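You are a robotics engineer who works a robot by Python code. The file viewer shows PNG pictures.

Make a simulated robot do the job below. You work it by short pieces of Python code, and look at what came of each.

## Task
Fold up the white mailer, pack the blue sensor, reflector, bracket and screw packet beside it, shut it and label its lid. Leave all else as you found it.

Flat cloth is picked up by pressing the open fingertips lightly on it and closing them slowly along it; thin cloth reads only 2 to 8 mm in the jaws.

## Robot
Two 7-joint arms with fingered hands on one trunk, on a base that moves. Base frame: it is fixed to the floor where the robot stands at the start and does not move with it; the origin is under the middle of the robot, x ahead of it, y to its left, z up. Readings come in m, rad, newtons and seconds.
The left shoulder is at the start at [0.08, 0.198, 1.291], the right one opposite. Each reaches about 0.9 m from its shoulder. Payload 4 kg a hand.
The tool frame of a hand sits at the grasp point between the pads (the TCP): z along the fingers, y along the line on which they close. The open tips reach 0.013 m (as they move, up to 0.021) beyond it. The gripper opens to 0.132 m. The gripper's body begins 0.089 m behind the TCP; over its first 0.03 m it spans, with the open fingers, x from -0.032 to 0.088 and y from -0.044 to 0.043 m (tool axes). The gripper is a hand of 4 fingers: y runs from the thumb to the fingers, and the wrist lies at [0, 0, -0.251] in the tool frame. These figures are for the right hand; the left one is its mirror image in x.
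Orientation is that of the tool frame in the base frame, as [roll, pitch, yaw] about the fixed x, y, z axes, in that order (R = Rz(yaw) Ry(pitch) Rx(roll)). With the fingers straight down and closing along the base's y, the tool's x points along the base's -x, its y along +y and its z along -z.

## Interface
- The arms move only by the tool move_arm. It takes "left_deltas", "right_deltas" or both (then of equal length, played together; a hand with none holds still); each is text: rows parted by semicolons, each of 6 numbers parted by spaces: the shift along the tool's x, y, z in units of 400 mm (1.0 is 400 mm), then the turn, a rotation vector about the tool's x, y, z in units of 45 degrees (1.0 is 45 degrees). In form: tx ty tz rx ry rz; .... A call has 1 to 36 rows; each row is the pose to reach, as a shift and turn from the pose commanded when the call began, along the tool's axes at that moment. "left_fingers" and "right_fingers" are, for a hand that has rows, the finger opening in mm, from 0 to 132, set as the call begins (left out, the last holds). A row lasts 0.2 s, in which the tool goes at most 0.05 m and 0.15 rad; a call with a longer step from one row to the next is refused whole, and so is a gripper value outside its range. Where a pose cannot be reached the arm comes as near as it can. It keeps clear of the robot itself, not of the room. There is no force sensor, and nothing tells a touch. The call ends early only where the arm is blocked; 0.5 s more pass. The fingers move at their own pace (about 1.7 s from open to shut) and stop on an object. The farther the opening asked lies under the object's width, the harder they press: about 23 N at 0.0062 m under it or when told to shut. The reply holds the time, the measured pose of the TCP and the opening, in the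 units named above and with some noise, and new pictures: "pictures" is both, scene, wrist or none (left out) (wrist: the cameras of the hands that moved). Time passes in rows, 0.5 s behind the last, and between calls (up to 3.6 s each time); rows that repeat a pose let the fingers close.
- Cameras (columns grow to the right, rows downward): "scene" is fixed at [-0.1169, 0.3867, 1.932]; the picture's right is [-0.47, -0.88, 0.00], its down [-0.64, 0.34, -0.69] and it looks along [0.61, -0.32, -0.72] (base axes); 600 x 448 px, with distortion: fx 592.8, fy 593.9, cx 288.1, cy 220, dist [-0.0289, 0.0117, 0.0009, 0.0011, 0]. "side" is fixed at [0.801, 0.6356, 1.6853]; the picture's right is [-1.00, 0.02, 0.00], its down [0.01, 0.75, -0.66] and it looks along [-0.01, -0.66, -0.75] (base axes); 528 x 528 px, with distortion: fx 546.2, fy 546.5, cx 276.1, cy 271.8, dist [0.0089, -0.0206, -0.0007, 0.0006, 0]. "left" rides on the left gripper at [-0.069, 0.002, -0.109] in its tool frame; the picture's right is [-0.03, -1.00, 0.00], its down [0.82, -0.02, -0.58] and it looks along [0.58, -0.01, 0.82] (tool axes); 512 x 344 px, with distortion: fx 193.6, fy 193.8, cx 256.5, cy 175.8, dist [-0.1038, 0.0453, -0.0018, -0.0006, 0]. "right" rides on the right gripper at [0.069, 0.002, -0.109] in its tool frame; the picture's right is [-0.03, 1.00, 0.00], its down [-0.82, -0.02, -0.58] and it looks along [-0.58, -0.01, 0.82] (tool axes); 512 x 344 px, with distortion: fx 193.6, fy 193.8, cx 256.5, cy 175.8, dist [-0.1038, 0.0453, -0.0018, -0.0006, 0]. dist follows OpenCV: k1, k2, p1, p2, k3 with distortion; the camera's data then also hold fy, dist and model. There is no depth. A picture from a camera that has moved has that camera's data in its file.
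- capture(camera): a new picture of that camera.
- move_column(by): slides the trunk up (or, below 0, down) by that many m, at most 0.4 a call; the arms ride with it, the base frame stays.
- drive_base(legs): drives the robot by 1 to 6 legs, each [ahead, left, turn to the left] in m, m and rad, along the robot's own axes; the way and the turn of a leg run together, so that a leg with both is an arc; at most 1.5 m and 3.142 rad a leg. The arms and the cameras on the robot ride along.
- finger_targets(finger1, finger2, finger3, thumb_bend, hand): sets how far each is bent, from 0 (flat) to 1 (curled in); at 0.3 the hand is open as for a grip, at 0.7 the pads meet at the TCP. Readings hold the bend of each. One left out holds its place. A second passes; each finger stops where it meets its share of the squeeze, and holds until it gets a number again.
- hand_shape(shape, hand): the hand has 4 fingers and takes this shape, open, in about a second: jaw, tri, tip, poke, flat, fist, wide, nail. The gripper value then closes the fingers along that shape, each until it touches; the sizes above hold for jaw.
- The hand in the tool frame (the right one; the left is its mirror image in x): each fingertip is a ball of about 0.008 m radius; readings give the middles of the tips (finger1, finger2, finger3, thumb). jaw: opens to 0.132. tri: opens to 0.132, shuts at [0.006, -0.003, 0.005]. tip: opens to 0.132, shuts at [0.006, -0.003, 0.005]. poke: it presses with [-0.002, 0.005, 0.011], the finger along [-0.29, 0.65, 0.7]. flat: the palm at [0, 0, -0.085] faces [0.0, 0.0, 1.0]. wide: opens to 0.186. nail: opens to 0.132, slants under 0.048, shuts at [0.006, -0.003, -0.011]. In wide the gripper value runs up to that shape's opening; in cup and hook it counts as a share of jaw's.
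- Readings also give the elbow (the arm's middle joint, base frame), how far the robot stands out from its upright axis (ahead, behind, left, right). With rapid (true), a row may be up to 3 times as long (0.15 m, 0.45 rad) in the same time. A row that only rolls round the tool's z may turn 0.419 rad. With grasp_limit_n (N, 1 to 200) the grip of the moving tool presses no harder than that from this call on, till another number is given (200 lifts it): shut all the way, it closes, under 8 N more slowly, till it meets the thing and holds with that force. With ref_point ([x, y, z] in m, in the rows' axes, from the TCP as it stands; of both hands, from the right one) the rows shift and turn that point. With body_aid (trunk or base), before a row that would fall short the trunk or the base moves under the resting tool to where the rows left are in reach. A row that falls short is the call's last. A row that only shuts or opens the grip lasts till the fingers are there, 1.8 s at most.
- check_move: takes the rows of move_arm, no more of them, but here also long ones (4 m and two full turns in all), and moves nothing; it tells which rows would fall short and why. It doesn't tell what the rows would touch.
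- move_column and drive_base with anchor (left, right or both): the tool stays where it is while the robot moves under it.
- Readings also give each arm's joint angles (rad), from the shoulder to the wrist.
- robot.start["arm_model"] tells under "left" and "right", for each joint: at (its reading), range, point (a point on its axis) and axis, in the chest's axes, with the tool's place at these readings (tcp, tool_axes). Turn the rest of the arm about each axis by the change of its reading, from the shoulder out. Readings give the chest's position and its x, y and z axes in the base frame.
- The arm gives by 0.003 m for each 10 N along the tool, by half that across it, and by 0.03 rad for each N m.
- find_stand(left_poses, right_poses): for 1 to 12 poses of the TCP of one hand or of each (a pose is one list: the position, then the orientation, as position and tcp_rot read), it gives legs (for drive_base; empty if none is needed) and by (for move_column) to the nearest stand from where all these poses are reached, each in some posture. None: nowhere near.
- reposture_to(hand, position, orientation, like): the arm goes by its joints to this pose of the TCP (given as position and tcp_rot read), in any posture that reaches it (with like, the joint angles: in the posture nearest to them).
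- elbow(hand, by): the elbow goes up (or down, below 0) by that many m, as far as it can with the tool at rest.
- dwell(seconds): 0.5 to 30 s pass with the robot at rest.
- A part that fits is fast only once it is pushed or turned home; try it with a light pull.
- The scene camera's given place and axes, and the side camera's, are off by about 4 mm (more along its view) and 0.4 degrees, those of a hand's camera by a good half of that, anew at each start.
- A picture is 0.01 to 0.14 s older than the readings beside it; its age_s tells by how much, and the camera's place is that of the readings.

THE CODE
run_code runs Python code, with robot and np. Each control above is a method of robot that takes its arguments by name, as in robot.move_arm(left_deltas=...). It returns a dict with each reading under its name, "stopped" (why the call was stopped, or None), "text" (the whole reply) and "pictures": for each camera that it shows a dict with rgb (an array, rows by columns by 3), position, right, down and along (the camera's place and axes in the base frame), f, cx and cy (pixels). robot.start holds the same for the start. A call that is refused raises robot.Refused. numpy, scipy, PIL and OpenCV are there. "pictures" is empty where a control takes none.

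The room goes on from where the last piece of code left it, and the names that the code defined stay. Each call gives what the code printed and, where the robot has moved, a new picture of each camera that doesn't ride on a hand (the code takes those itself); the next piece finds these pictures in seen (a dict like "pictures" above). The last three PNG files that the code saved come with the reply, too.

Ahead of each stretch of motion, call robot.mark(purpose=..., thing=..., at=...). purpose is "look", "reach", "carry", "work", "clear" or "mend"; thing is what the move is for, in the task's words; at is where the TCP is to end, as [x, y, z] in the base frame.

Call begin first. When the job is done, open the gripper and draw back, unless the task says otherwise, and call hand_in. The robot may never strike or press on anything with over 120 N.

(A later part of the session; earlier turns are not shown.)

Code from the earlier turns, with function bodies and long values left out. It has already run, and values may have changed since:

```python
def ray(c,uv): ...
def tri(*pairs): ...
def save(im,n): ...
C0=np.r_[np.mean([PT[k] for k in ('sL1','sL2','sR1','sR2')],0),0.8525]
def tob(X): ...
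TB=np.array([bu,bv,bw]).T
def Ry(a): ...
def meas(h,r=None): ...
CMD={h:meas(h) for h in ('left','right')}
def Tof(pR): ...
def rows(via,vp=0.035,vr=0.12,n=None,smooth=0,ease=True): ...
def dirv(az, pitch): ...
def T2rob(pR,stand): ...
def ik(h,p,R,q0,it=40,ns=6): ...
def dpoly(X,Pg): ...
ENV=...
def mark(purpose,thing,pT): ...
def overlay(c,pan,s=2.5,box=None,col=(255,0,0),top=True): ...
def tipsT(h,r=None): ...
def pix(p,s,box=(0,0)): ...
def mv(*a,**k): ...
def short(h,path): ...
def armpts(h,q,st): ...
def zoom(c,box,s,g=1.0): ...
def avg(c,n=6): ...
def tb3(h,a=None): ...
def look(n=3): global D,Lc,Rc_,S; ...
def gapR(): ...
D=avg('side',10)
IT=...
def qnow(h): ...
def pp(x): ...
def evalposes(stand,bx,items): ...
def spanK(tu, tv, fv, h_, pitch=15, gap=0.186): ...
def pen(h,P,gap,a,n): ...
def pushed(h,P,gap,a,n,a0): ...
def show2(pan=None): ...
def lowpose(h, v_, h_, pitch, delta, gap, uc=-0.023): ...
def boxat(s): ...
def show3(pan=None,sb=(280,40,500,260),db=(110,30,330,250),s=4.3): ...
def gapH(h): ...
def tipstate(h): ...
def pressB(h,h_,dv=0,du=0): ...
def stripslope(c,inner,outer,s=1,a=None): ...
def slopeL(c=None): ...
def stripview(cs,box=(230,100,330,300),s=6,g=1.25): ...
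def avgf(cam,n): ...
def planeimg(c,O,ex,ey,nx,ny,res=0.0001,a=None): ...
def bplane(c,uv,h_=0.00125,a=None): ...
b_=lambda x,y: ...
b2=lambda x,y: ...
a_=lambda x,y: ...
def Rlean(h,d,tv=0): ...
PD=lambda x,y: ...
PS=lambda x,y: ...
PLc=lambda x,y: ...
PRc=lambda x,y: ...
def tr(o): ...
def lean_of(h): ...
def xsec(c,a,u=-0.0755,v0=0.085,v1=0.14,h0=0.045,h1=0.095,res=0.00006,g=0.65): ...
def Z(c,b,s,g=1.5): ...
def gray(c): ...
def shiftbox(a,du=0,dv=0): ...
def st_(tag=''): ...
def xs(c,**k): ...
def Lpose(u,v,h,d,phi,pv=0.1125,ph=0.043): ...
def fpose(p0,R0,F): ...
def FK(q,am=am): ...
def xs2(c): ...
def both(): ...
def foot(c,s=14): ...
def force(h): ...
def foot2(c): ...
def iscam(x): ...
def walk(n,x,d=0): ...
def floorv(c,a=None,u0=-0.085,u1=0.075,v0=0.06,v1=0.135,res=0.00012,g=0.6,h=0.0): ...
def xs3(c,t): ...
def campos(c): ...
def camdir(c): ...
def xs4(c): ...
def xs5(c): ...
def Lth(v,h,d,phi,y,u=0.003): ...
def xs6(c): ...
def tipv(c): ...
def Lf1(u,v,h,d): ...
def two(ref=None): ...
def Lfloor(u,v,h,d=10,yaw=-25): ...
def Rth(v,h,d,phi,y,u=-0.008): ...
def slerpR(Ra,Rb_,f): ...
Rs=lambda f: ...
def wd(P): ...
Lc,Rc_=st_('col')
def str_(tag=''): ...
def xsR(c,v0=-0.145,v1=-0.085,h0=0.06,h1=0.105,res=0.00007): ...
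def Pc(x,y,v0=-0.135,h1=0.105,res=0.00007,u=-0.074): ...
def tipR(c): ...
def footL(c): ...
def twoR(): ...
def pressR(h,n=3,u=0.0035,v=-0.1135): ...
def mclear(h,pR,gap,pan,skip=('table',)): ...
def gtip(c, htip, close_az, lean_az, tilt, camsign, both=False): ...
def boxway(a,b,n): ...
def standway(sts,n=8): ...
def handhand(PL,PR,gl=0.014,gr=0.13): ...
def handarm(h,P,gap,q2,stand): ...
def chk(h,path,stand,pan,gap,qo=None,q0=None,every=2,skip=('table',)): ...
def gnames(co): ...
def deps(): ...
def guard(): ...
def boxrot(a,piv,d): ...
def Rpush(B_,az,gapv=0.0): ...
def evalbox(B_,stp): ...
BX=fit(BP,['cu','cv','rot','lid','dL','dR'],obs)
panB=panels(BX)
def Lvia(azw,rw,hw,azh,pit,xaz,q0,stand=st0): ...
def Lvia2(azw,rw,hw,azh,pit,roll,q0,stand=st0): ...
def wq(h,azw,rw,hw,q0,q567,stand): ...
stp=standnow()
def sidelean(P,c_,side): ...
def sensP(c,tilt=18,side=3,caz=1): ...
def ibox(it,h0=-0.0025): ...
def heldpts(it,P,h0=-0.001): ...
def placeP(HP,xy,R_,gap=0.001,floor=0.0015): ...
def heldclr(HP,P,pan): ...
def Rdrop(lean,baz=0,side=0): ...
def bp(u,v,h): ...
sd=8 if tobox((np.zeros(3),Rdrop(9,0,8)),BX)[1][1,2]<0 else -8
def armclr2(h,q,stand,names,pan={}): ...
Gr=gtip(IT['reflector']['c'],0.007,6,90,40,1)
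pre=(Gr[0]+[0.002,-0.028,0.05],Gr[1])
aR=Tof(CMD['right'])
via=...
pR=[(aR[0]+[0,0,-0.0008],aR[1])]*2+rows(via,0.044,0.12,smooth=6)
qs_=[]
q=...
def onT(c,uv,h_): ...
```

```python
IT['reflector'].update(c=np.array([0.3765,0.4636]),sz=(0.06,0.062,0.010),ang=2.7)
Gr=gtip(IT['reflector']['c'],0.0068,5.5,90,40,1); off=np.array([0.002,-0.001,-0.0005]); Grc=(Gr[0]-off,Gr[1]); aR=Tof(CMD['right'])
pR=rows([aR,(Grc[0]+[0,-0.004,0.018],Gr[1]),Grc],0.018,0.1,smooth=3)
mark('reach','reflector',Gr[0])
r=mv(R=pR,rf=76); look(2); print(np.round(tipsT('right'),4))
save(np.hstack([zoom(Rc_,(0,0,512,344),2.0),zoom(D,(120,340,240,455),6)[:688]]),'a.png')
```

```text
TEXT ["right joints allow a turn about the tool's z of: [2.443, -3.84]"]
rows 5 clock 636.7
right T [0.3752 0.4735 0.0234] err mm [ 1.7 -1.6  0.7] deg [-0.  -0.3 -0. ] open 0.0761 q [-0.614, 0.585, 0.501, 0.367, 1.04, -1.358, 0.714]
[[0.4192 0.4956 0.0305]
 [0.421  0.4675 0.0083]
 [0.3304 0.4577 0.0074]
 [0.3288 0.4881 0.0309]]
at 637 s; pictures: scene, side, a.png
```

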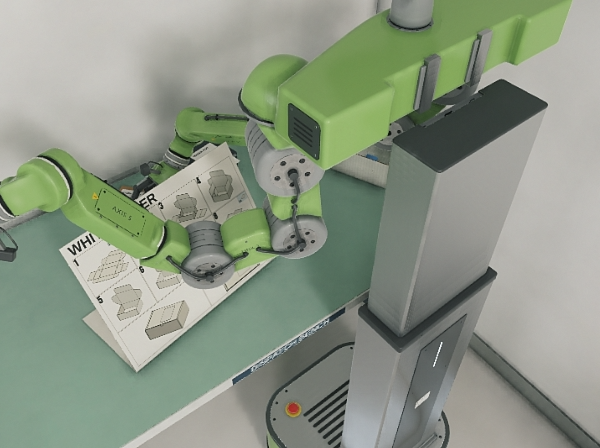

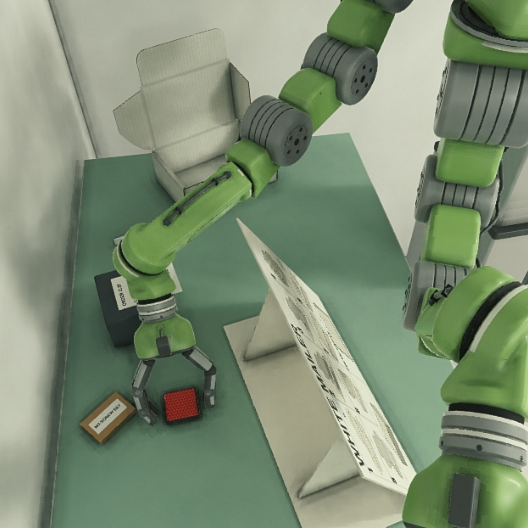

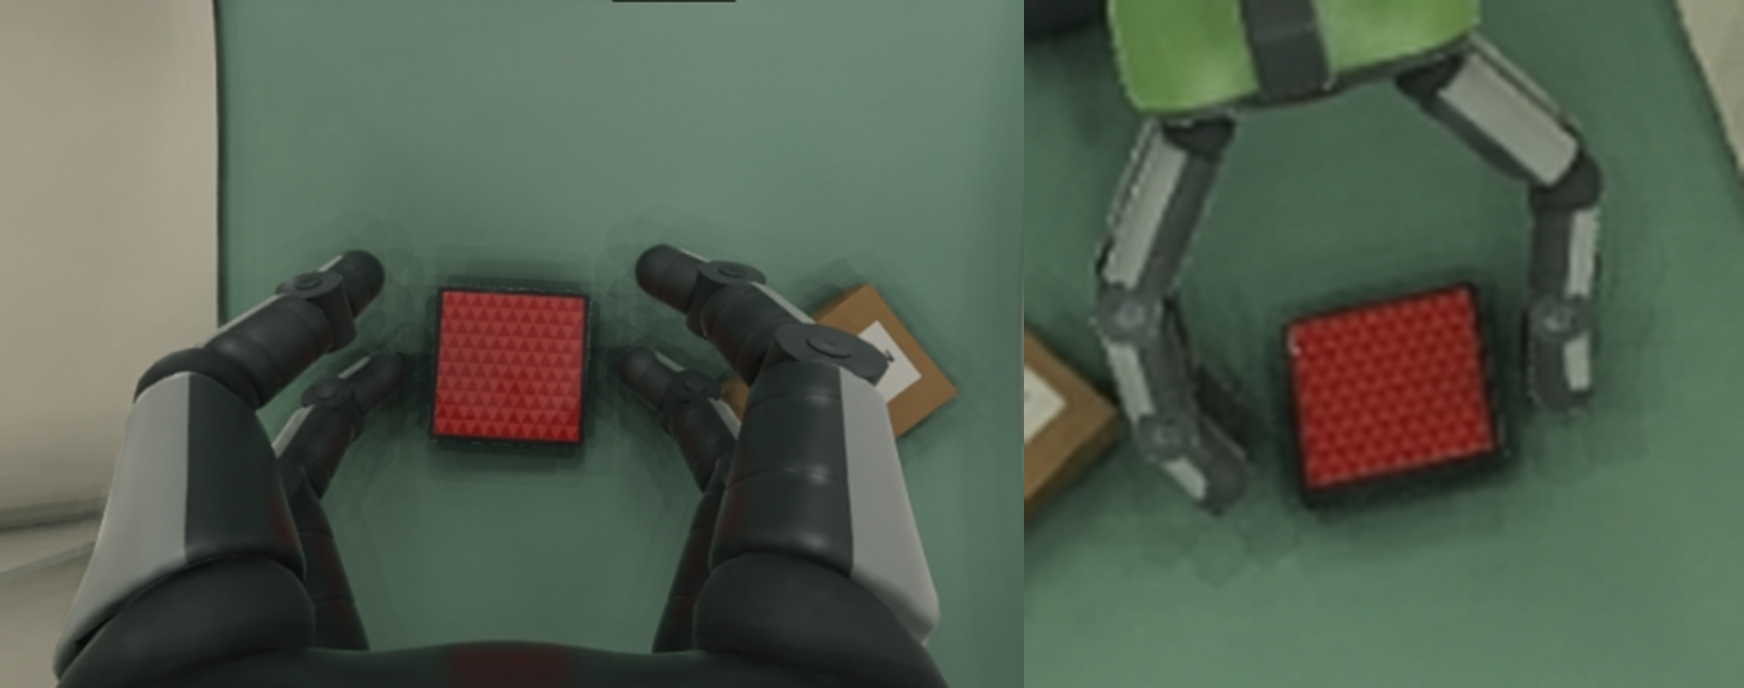

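```python
Grc2=(Grc[0]+[0,0.001,0.0008],Grc[1])
r=mv(R=[Grc2]*3,rf=49,grasp_limit_n=12); look(2); print(np.round(tipsT('right'),4),r['right_fingertips'])
save(np.hstack([zoom(Rc_,(0,0,512,344),2.0),zoom(D,(120,340,240,455),6)[:688]]),'a.png')
```

```text
TEXT ["right joints allow a turn about the tool's z of: [2.443, -3.84]"]
rows 3 clock 637.8
right T [0.3771 0.4762 0.0224] err mm [ 3.6  0.1 -1.1] deg [-0.2  0.   0.2] open 0.0453 q [-0.616, 0.593, 0.494, 0.361, 1.04, -1.356, 0.714]
[[0.3998 0.4941 0.0316]
 [0.4113 0.4685 0.0074]
 [0.3433 0.4627 0.0066]
 [0.3491 0.4902 0.0314]] [[0.0179, 0.0243, 0.0029], [-0.0181, 0.0332, 0.0044], [-0.0178, -0.035, 0.0057], [0.0186, -0.0265, 0.0038]]
at 638 s; pictures: scene, side, a.png
```

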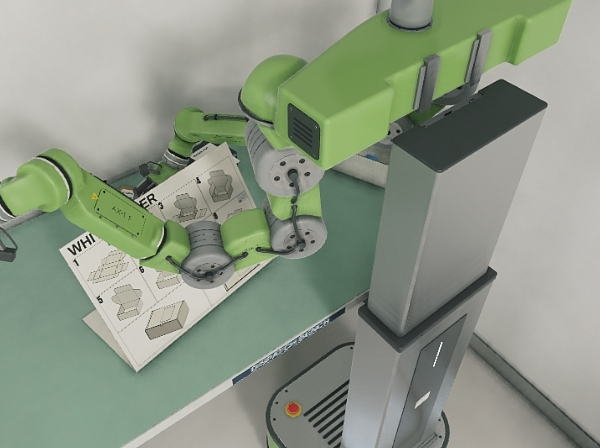

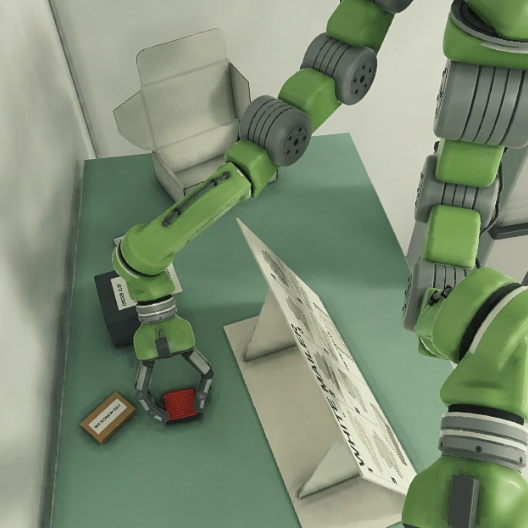

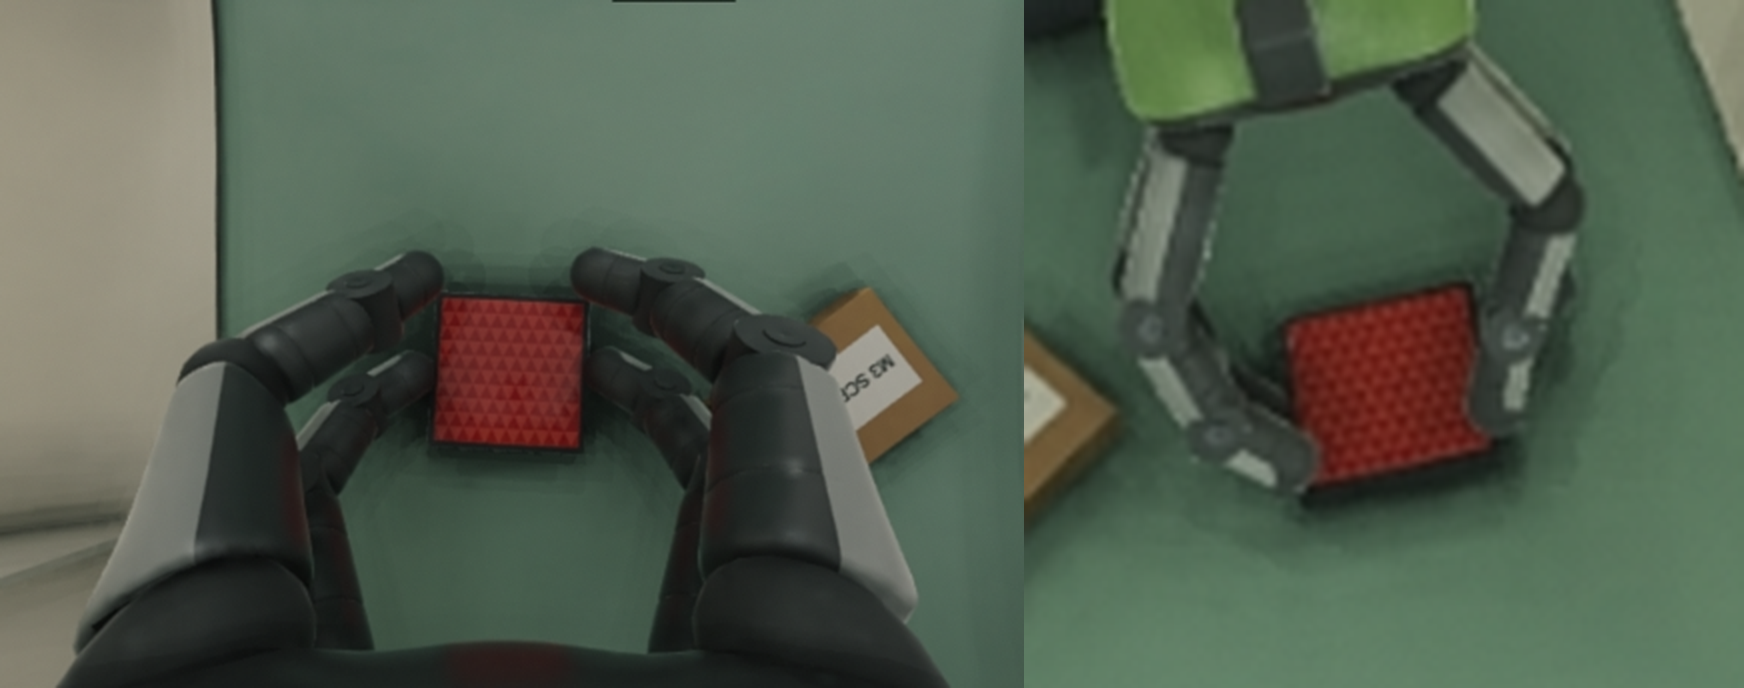

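```python
Pm=Tof(meas('right')); HPr=heldpts(IT['reflector'],Pm); aR=Tof(CMD['right'])
Pr_=placeP(HPr,(0.036,0.036),Rdrop(0),gap=0.0)
mark('carry','reflector',Pr_[0])
r=mv(R=rows([aR,(aR[0]+[0,-0.003,0.015],aR[1]),(aR[0]+[0.001,-0.018,0.04],aR[1])],0.014,0.1,smooth=2)); look(2); print(r['right_fingertips'])
def hp(HP,h='right'):
    P=Tof(meas(h)); X=HP@P[1].T+P[0]; return dict(t=X[:4],b=X[4:])
save(np.hstack([overlay(Rc_,hp(HPr),2.0),overlay(D,hp(HPr),6,(120,325,240,440))[:688]]),'a.png')
```

```text
TEXT ["right joints allow a turn about the tool's z of: [2.269, -3.84]"]
rows 5 clock 639.3
right T [0.3776 0.4586 0.0614] err mm [ 3.1  0.5 -2.1] deg [-0.2  0.   0.1] open 0.0492 q [-0.59, 0.459, 0.7, 0.414, 1.072, -1.501, 0.827]
[[0.0173, 0.0319, 0.005], [-0.0173, 0.0339, 0.0076], [-0.0187, -0.0338, 0.0055], [0.0187, -0.0319, 0.0046]]
at 639 s; pictures: scene, side, a.png
```

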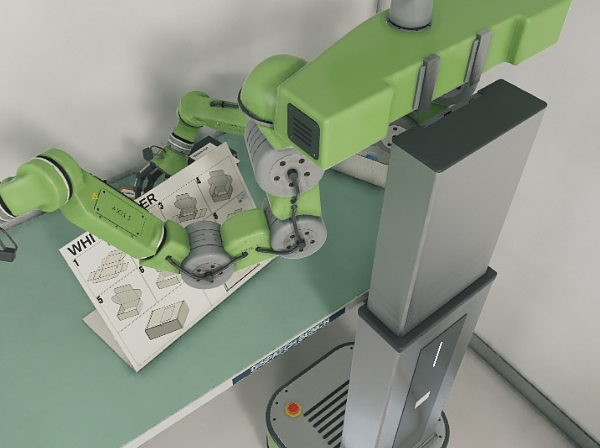

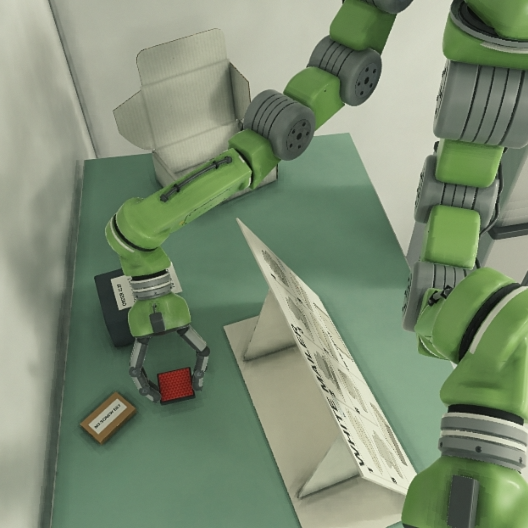

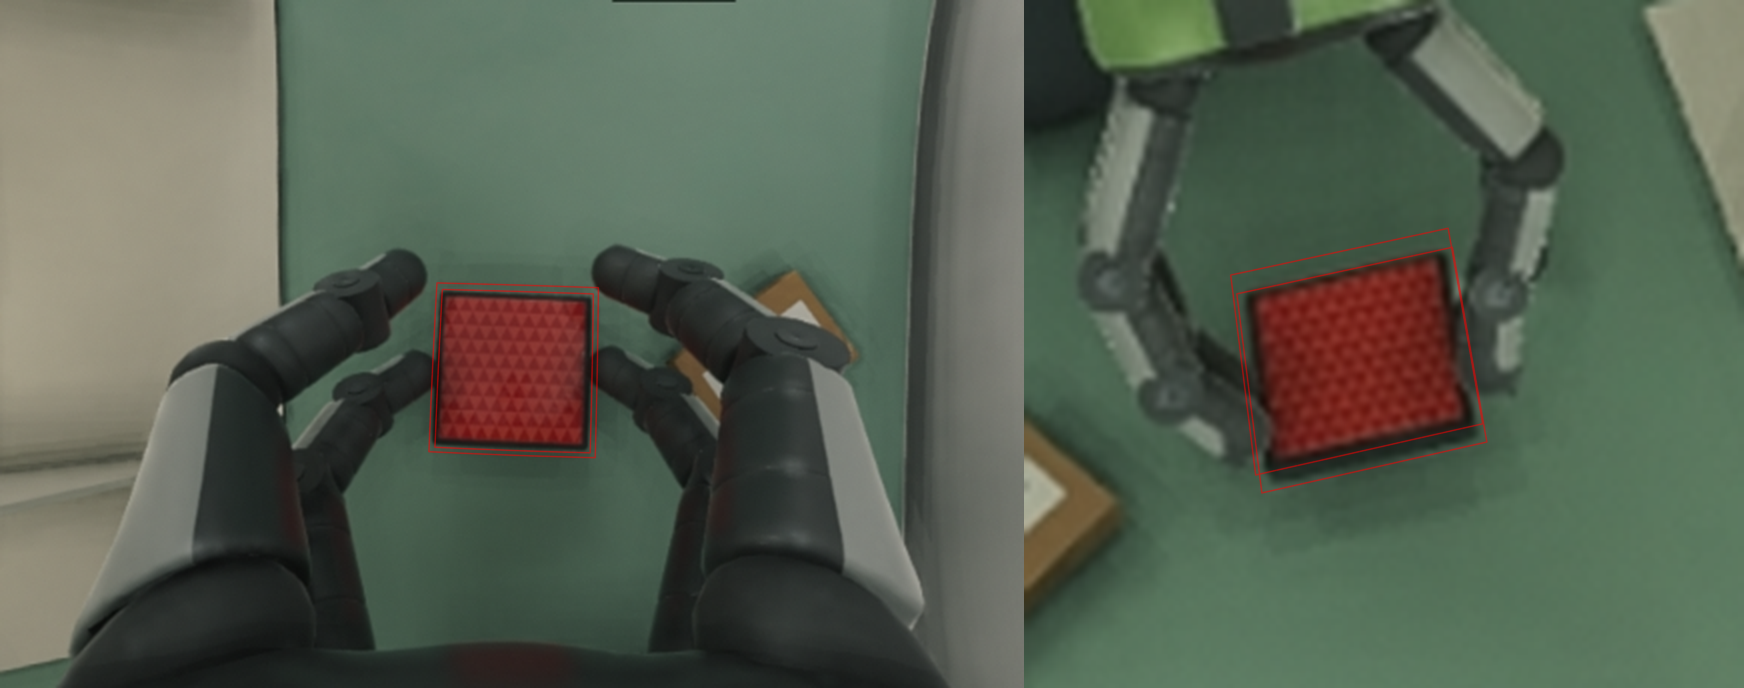

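```python
IT['reflector']['sz']=(0.058,0.059,0.010); HPr=heldpts(IT['reflector'],Pm)
Pr_=placeP(HPr,(0.037,0.036),Rdrop(0),gap=0.0); aR=Tof(CMD['right']); Rv=Pr_[1]
hov=(Pr_[0]+[0,0,0.014],Rv)
via=[aR,(np.array([0.378,0.40,0.118]),aR[1]),(np.array([0.385,0.24,0.145]),slerpR(aR[1],Rv,0.25)),(np.array([0.335,0.04,0.145]),slerpR(aR[1],Rv,0.8)),(bp(-0.005,0.04,0.125),Rv),(bp(0.012,0.036,0.085),Rv),hov]
pR=rows(via,0.04,0.1,smooth=7); print(len(pR))
q=chk('right',pR+[Pr_],stp,panB,0.055,every=1); print([heldclr(HPr,P,panB) for P in pR]); print(short('right',pR+[Pr_])); guard()
```

```text
19
0 [0.375 0.444 0.077] e0.000 [-0.6, 0.4, 0.7, 0.5, 1.1, -1.6, 0.9] d0.58 (0.072, 'disp/palm') {} 
1 [0.377 0.416 0.103] e0.000 [-0.5, 0.3, 0.8, 0.7, 1.2, -1.7, 1.0] d0.56 (0.074, 'disp2/fing') {} 
2 [0.379 0.382 0.12 ] e0.000 [-0.5, 0.3, 0.8, 0.7, 1.2, -1.9, 1.0] d0.54 (0.062, 'disp2/fing') {} 
3 [0.38  0.345 0.127] e0.000 [-0.4, 0.2, 0.9, 0.8, 1.3, -2.0, 1.1] d0.53 (0.041, 'disp2/tip') {} 
4 [0.382 0.307 0.134] e0.000 [-0.4, 0.2, 0.9, 0.8, 1.3, -2.2, 1.1] d0.51 (0.039, 'label/tip') {} 
5 [0.384 0.269 0.14 ] e0.000 [-0.3, 0.1, 1.0, 0.9, 1.4, -2.3, 1.2] d0.50 (0.044, 'label/tip') {} 
6 [0.382 0.231 0.144] e0.000 [-0.2, 0.1, 1.0, 0.9, 1.4, -2.4, 1.2] d0.49 (0.05, 'label/tip') {} 
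7 [0.373 0.193 0.145] e0.000 [-0.2, 0.0, 1.1, 0.9, 1.5, -2.5, 1.2] d0.48 (0.054, 'disp/tip') {} 
8 [0.364 0.156 0.145] e0.000 [-0.2, -0.1, 1.3, 0.8, 1.5, -2.6, 1.2] d0.46 (0.068, 'disp/tip') {} 
9 [0.355 0.119 0.145] e0.000 [-0.1, -0.2, 1.4, 0.8, 1.4, -2.6, 1.1] d0.45 (0.081, 'disp3/tip') {} 
10 [0.345 0.082 0.145] e0.000 [-0.1, -0.3, 1.5, 0.8, 1.4, -2.7, 1.0] d0.43 (0.065, 'F/tip') {} 
11 [0.335 0.045 0.144] e0.000 [-0.0, -0.3, 1.5, 0.8, 1.3, -2.7, 1.0] d0.42 (0.049, 'F/tip') {} 
12 [0.32 0.01 0.14] e0.000 [0.0, -0.4, 1.6, 0.9, 1.3, -2.8, 0.9] d0.40 (0.048, 'F/tip') {} 
13 [ 0.303 -0.024  0.135] e0.000 [0.1, -0.5, 1.6, 0.9, 1.3, -2.8, 0.8] d0.38 (0.042, 'oL/tip') {} 
14 [ 0.286 -0.058  0.13 ] e0.000 [0.2, -0.6, 1.6, 1.0, 1.2, -2.8, 0.7] d0.37 (0.037, 'iL/tip') {} 
15 [ 0.274 -0.09   0.114] e0.000 [0.2, -0.6, 1.5, 1.1, 1.2, -2.7, 0.5] d0.37 (0.035, 'iL/tip') {} 
16 [ 0.274 -0.105  0.079] e0.000 [0.3, -0.5, 1.3, 1.2, 1.1, -2.6, 0.4] d0.38 (0.025, 'iL/dist') {} 
17 [ 0.276 -0.108  0.057] e0.000 [0.3, -0.5, 1.2, 1.2, 1.0, -2.5, 0.3] d0.39 (0.018, 'iL/fing') {} 
18 [ 0.277 -0.109  0.045] e0.000 [0.3, -0.5, 1.2, 1.2, 1.0, -2.5, 0.3] d0.40 (0.016, 'iL/fing') {} 
19 [ 0.277 -0.109  0.031] e0.000 [0.3, -0.5, 1.1, 1.3, 0.9, -2.4, 0.3] d0.41 (0.015, 'iL/fing') {} 
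[(0.094, 'disp'), (0.066, 'disp'), (0.041, 'disp'), (0.034, 'disp'), (0.039, 'label'), (0.04, 'label'), (0.044, 'label'), (0.046, 'label'), (0.052, 'disp'), (0.078, 'disp'), (0.067, 'oL'), (0.048, 'F'), (0.032, 'F'), (0.028, 'oL'), (0.028, 'iL'), (0.039, 'lid'), (0.02, 'lid'), (0.014, 'B'), (0.013, 'B')]
every row is in reach
at 639 s; pictures: scene, side
```

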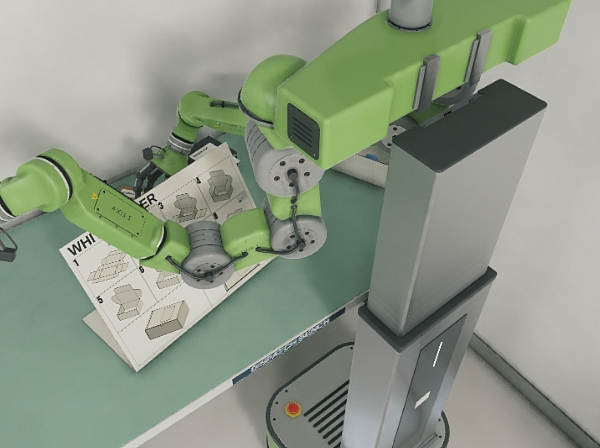

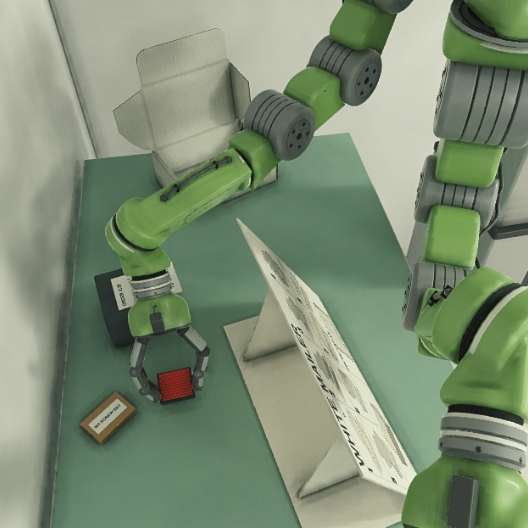

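```python
Ra=Ry(-6)
via=[aR,(np.array([0.378,0.40,0.118]),aR[1]),(np.array([0.385,0.24,0.145]),Ry(-3)@slerpR(aR[1],Rv,0.25)),(np.array([0.335,0.04,0.145]),Ra@slerpR(aR[1],Rv,0.8)),(bp(-0.005,0.04,0.125),Ry(-4)@Rv),(bp(0.012,0.036,0.085),Rv),hov]
pR=rows(via,0.04,0.1,smooth=7)
def qrange(h,path,stand):
    q=qnow(h); o=[]
    for P in path: q,e=ik(h,*T2rob(P,stand),q); o.append(q)
    return np.round(np.min(o,0),2),np.round(np.max(o,0),2)
lo_,hi_=qrange('right',pR,stp); print(lo_,hi_,min(heldclr(HPr,P,panB) for P in pR[:-3]),short('right',pR))
assert lo_[1]>-0.72 and lo_[5]>-2.76
r=mv(R=pR); look(3); print(tb3('right'))
save(np.hstack([overlay(Rc_,{**panB,**hp(HPr)},2.0),zoom(D,(140,100,280,225),5.6)[:688]]),'a.png')
```

```text
[-0.57 -0.63  0.7   0.54  0.97 -2.69  0.3 ] [ 0.29  0.4   1.5   1.23  1.42 -1.59  1.15] (0.029, 'F') every row is in reach
TEXT ["right joints allow a turn about the tool's z of: [2.793, -3.491]"]
rows 19 clock 643.6
right T [ 0.2788 -0.1092  0.0449] err mm [ 2.  -0.1 -0.4] deg [-0.2 -0.2 -0.2] open 0.049 q [0.284, -0.538, 1.29, 1.147, 0.932, -2.435, 0.278]
[[-0.0007  0.0717  0.0399]
 [ 0.035   0.0725  0.0393]
 [ 0.035   0.0066  0.0399]
 [-0.0024  0.0079  0.0402]]
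at 644 s; pictures: scene, side, a.png
```

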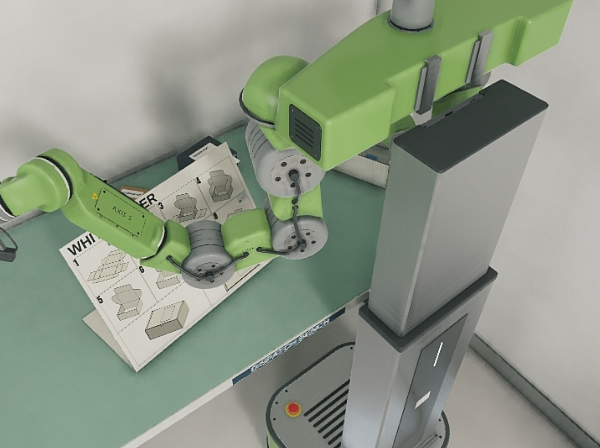

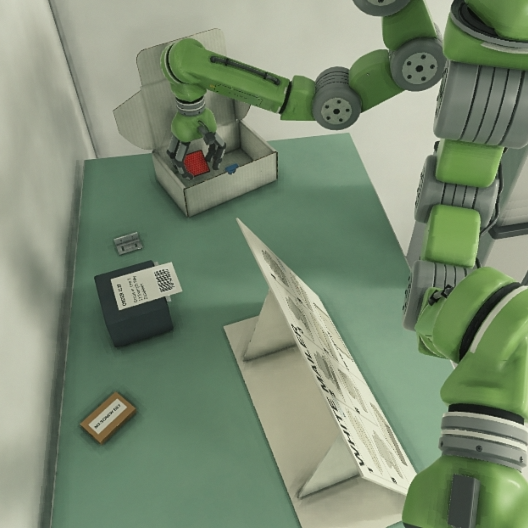

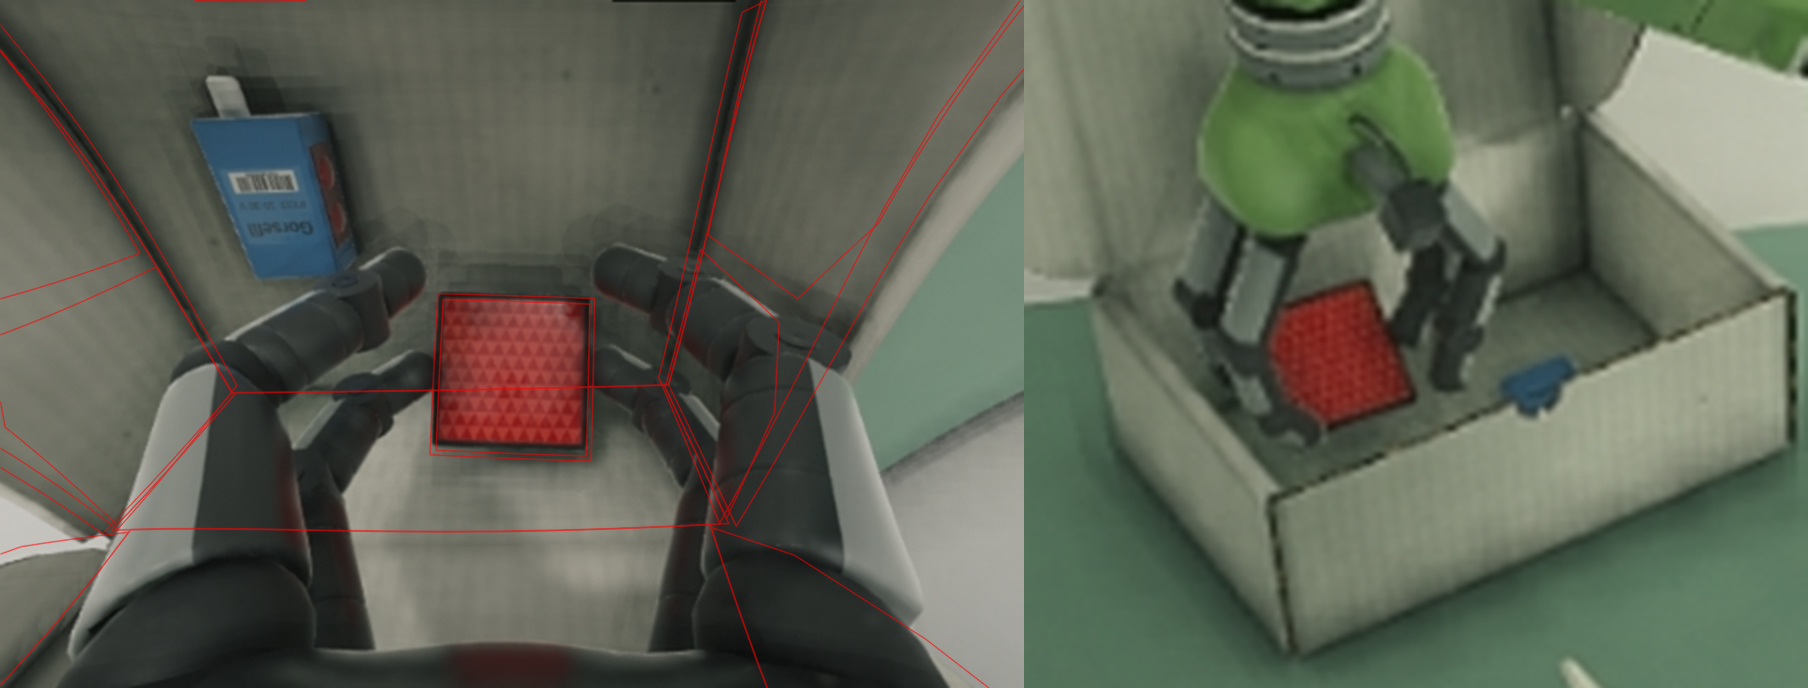

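```python
print([bplane(Rc_,pix(p_,2,(0,0)),0.02).tolist() for p_ in ((193,118),(300,114),(335,273),(255,276))],bplane(Rc_,pix((222,76),2,(0,0)),0.012))
aR=Tof(CMD['right']); du_=dirv(BX['rot'],0)
via=[aR,(aR[0]+[0,0,-0.013],aR[1]),(aR[0]+[0,0,-0.0255]+du_*0.004,aR[1])]
r=mv(R=rows(via,0.007,0.1,n=6),grasp_limit_n=6); look(3); print(tb3('right'),force('right'))
save(np.hstack([overlay(Rc_,panB,2.0),zoom(D,(140,100,280,225),5.6)[:688]]),'a.png')
```

```text
[[-0.0495, -0.0571, 0.02], [-0.0492, -0.0238, 0.02], [0.0024, -0.0275, 0.02], [0.0023, -0.0593, 0.02]] [-0.0597 -0.0483  0.012 ]
TEXT ["right joints allow a turn about the tool's z of: [2.967, -3.491]"]
rows 6 clock 645.4
right T [ 0.2807 -0.1132  0.0208] err mm [ 2.4 -0.4  1. ] deg [-0.1 -0.6 -0.1] open 0.0484 q [0.297, -0.497, 1.197, 1.157, 0.869, -2.339, 0.197]
[[0.0036 0.072  0.016 ]
 [0.0389 0.0697 0.0173]
 [0.0383 0.0087 0.0154]
 [0.0022 0.0082 0.0158]] (array([ -8., -14.,  -3.]), array([-0.5,  0.3,  0.1]))
at 645 s; pictures: scene, side, a.png
```

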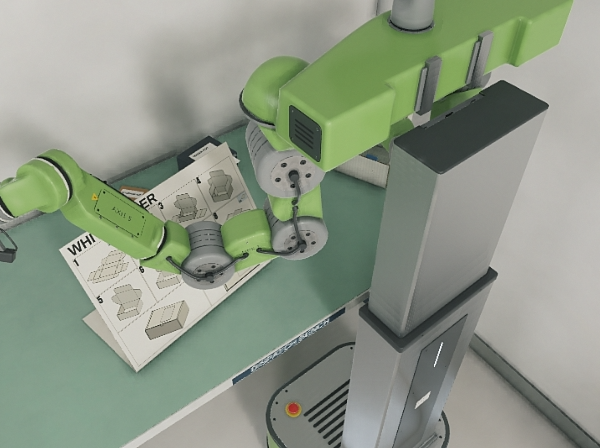

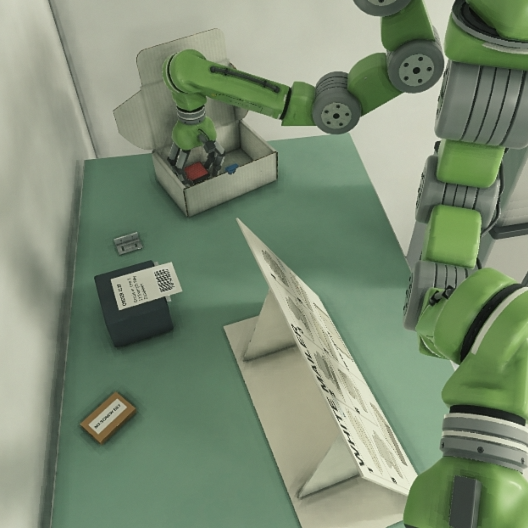

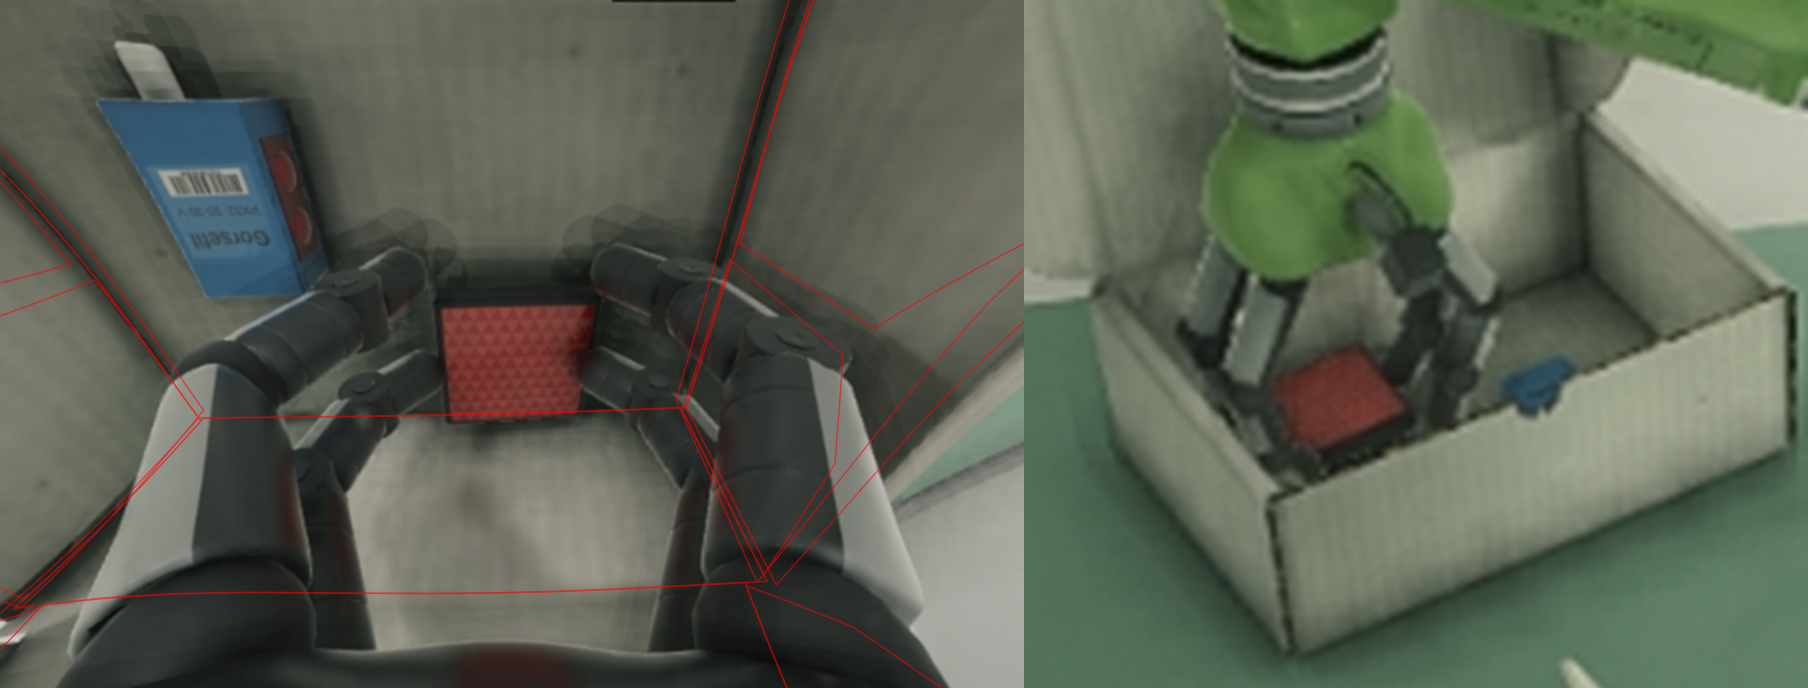

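```python
cb=np.array([0.4525,0.0505]); Gb=gtip(cb,0.012,105,15,3,-1,True); aR=Tof(CMD['right']); pre=(Gb[0]+[-0.004,0,0.05],Gb[1])
via=[aR,(aR[0]+[0,0,0.03],aR[1]),(bp(0.005,0.036,0.095),Ry(-2)@aR[1]),(bp(-0.02,0.06,0.122),Ry(-5)@slerpR(aR[1],Gb[1],0.2)),(np.array([0.375,0.0,0.12]),Ry(-4)@slerpR(aR[1],Gb[1],0.65)),(pre[0]+[-0.015,-0.008,0.02],Gb[1]),pre]
pR=[(aR[0]-du_*0.001,aR[1])]*2+rows(via,0.04,0.13,smooth=6); print(len(pR))
lo_,hi_=qrange('right',pR,stp); mc_=[mclear('right',P,0.062,panB) for P in pR]; print(lo_,hi_,mc_,short('right',pR))
assert lo_[1]>-0.72 and lo_[5]>-2.78 and min(mc_)[0]>0.008
mark('reach','bracket',Gb[0])
r=mv(R=pR,rf=62,grasp_limit_n=200); look(3)
save(np.hstack([overlay(Rc_,{**ibox(IT['bracket'])},2.0),zoom(D,(100,120,290,275),4.45)[:688]]),'a.png')
```

```text
17
[-0.11 -0.62  0.79  0.86  0.86 -2.63 -0.88] [ 0.3   0.23  1.41  1.29  1.11 -2.31  0.37] [(0.014, 'iL/fing'), (0.014, 'iL/fing'), (0.014, 'iL/fing'), (0.022, 'iL/dist'), (0.025, 'iL/tip'), (0.028, 'iL/tip'), (0.03, 'iL/tip'), (0.029, 'oL/tip'), (0.03, 'iL/tip'), (0.026, 'iL/tip'), (0.023, 'oL/tip'), (0.029, 'oL/tip'), (0.041, 'oL/tip'), (0.059, 'oL/tip'), (0.08, 'oL/dist'), (0.097, 'oL/fing'), (0.093, 'oL/cam')] every row is in reach
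TEXT ["right joints allow a turn about the tool's z of: [4.014, -2.269]"]
rows 17 clock 649.3
right T [0.4511 0.0495 0.0668] err mm [ 2.8 -0.9 -1.1] deg [-0.1 -0.1 -0.3] open 0.0615 q [-0.106, 0.241, 0.791, 0.867, 0.873, -2.337, -0.853]
at 649 s; pictures: scene, side, a.png
```

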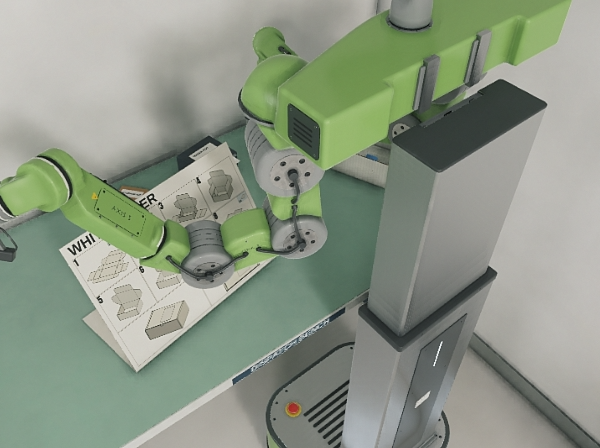

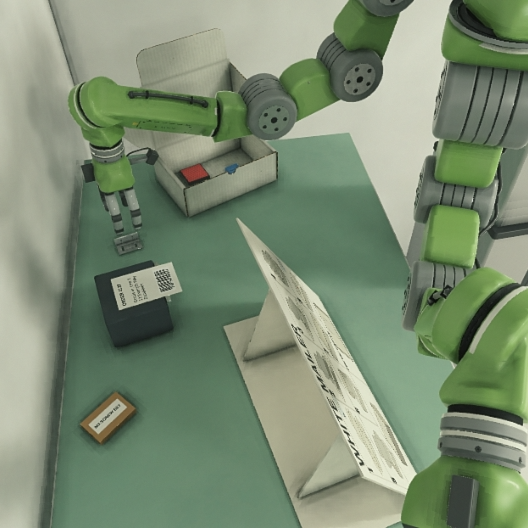

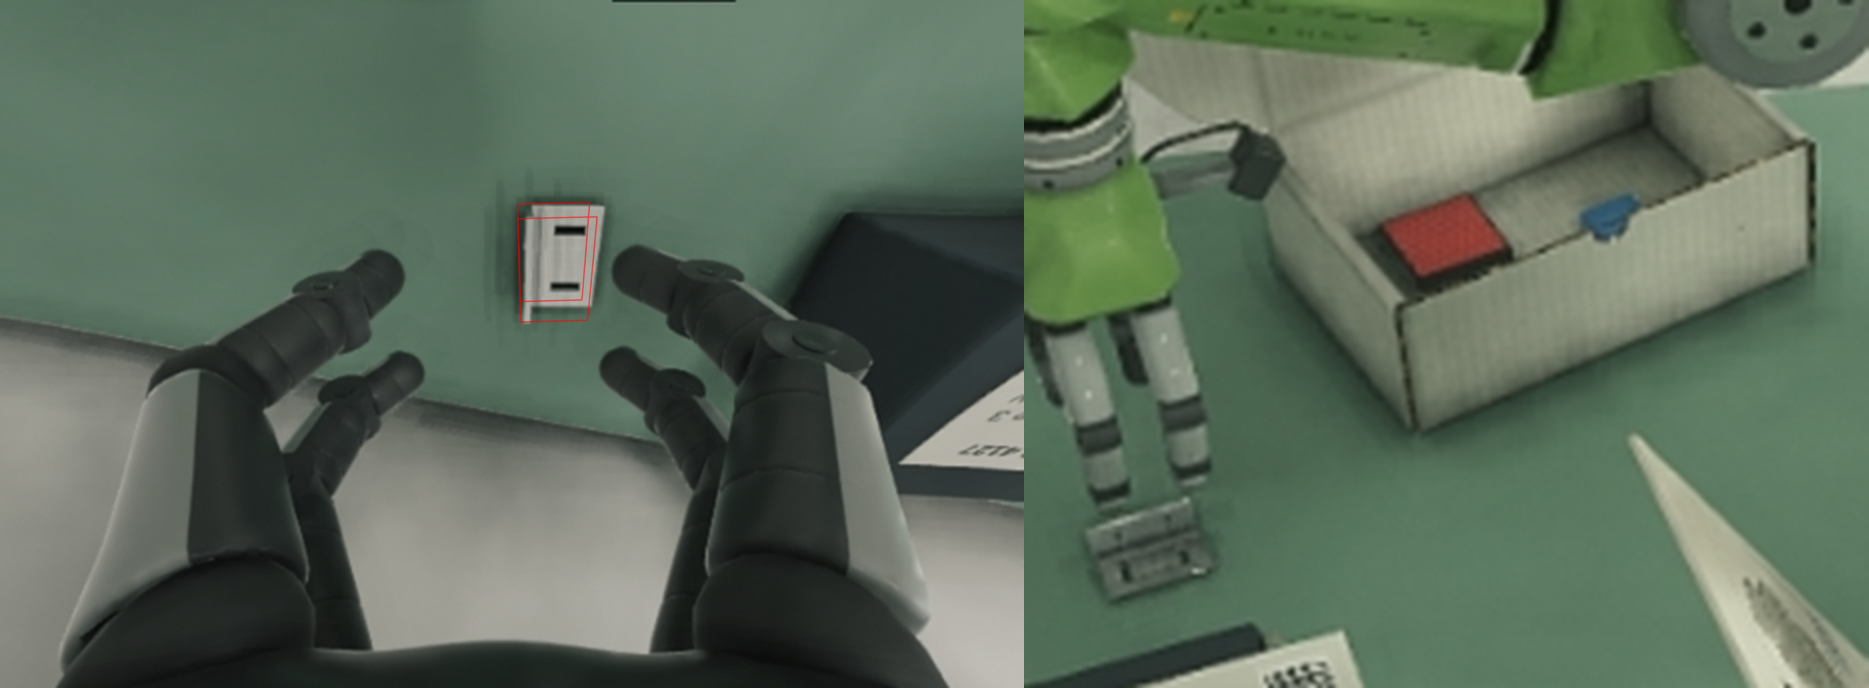

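```python
R6=avg('right',6); D6=avg('side',6)
save(np.hstack([zoom(R6,(240,90,320,170),10,1.1),zoom(D6,(105,222,150,262),20,1.3)]),'a.png')
```

```text
at 649 s; pictures: a.png
```

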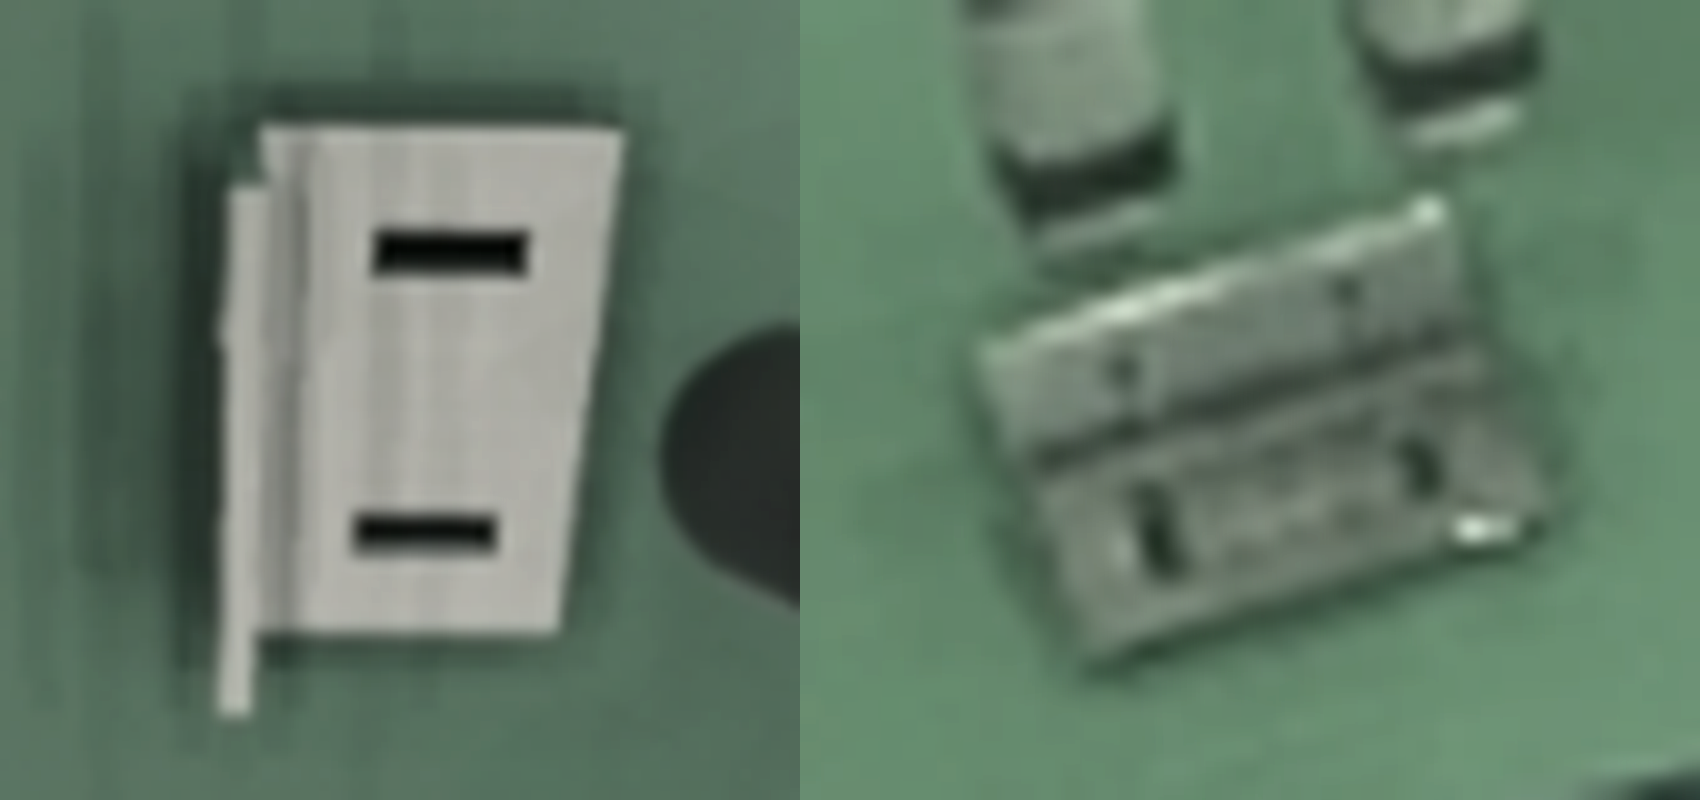

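```python
pr=lambda x,y: pix((x,y),10,(240,90)); pd=lambda x,y: pix((x-800,y),20,(105,222))
for nm,a_,b_ in (('top near',pr(247,188),pd(1440,205)),('top far',pr(235,717),pd(980,352)),('foot near',pr(624,130),pd(1552,500)),('foot far',pr(558,633),pd(1085,652)),('slot near',pr(451,253),pd(1422,468)),('slot far',pr(425,533),pd(1158,533))):
    X_,e_=tri((R6,a_),(D6,b_)); print(nm,np.round(tob(X_),4),e_,np.round(onT(R6,a_,0.018 if 'top' in nm else 0.001),4))
print(np.round(onT(R6,pr(262,127),0.0),4),np.round(onT(R6,pr(258,633),0.0),4),np.round(tob(R6['position']),4))
```

```text
top near [0.4282 0.0487 0.0151] [0.0002, 0.0002] [0.427  0.0483 0.018 ]
top far [0.4771 0.0606 0.0155] [0.0009, 0.0009] [0.4764 0.0599 0.018 ]
foot near [0.4201 0.081  0.0014] [0.0005, 0.0005] [0.4197 0.0811 0.001 ]
foot far [0.4693 0.0929 0.0013] [0.0002, 0.0002] [0.4698 0.093  0.001 ]
slot near [ 0.4345  0.0704 -0.0015] [0.0003, 0.0003] [0.434  0.0698 0.001 ]
slot far [0.4618 0.0763 0.0005] [0.0003, 0.0003] [0.4619 0.0761 0.001 ]
[0.4273 0.0504 0.    ] [0.4775 0.0631 0.    ] [0.3773 0.0304 0.1711]
at 649 s; pictures: none, as the robot has not moved
```

```python
cb=np.array([0.4522,0.0562]); IT['bracket'].update(c=cb+0.0155*dirv(103.7,0)[:2],ang=13.7,sz=(0.05,0.034,0.017))
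Gb=gtip(cb,0.0118,103.7,13.7,1,-1,True); off=np.array([0.0025,-0.0008,-0.0008]); Gbc=(Gb[0]-off,Gb[1]); aR=Tof(CMD['right'])
r=mv(R=rows([aR,(Gbc[0]+[0,0,0.018],Gb[1]),Gbc],0.016,0.1,smooth=3),rf=20); look(2); print(np.round(tipsT('right'),4))
save(np.hstack([zoom(Rc_,(150,70,370,218),4.65),zoom(D,(95,200,165,265),10.6)[:688]]),'a.png')
```

```text
TEXT ["right joints allow a turn about the tool's z of: [4.014, -2.094]"]
rows 5 clock 650.8
right T [0.4532 0.0556 0.0172] err mm [ 3.5 -1.4 -0.7] deg [-0.1  0.1 -0.1] open 0.0183 q [-0.124, 0.305, 0.642, 0.819, 0.763, -2.176, -0.925]
[[0.4328 0.0645 0.0131]
 [0.4677 0.0736 0.0128]
 [0.4735 0.0454 0.0137]
 [0.4384 0.0349 0.0122]]
at 651 s; pictures: scene, side, a.png
```

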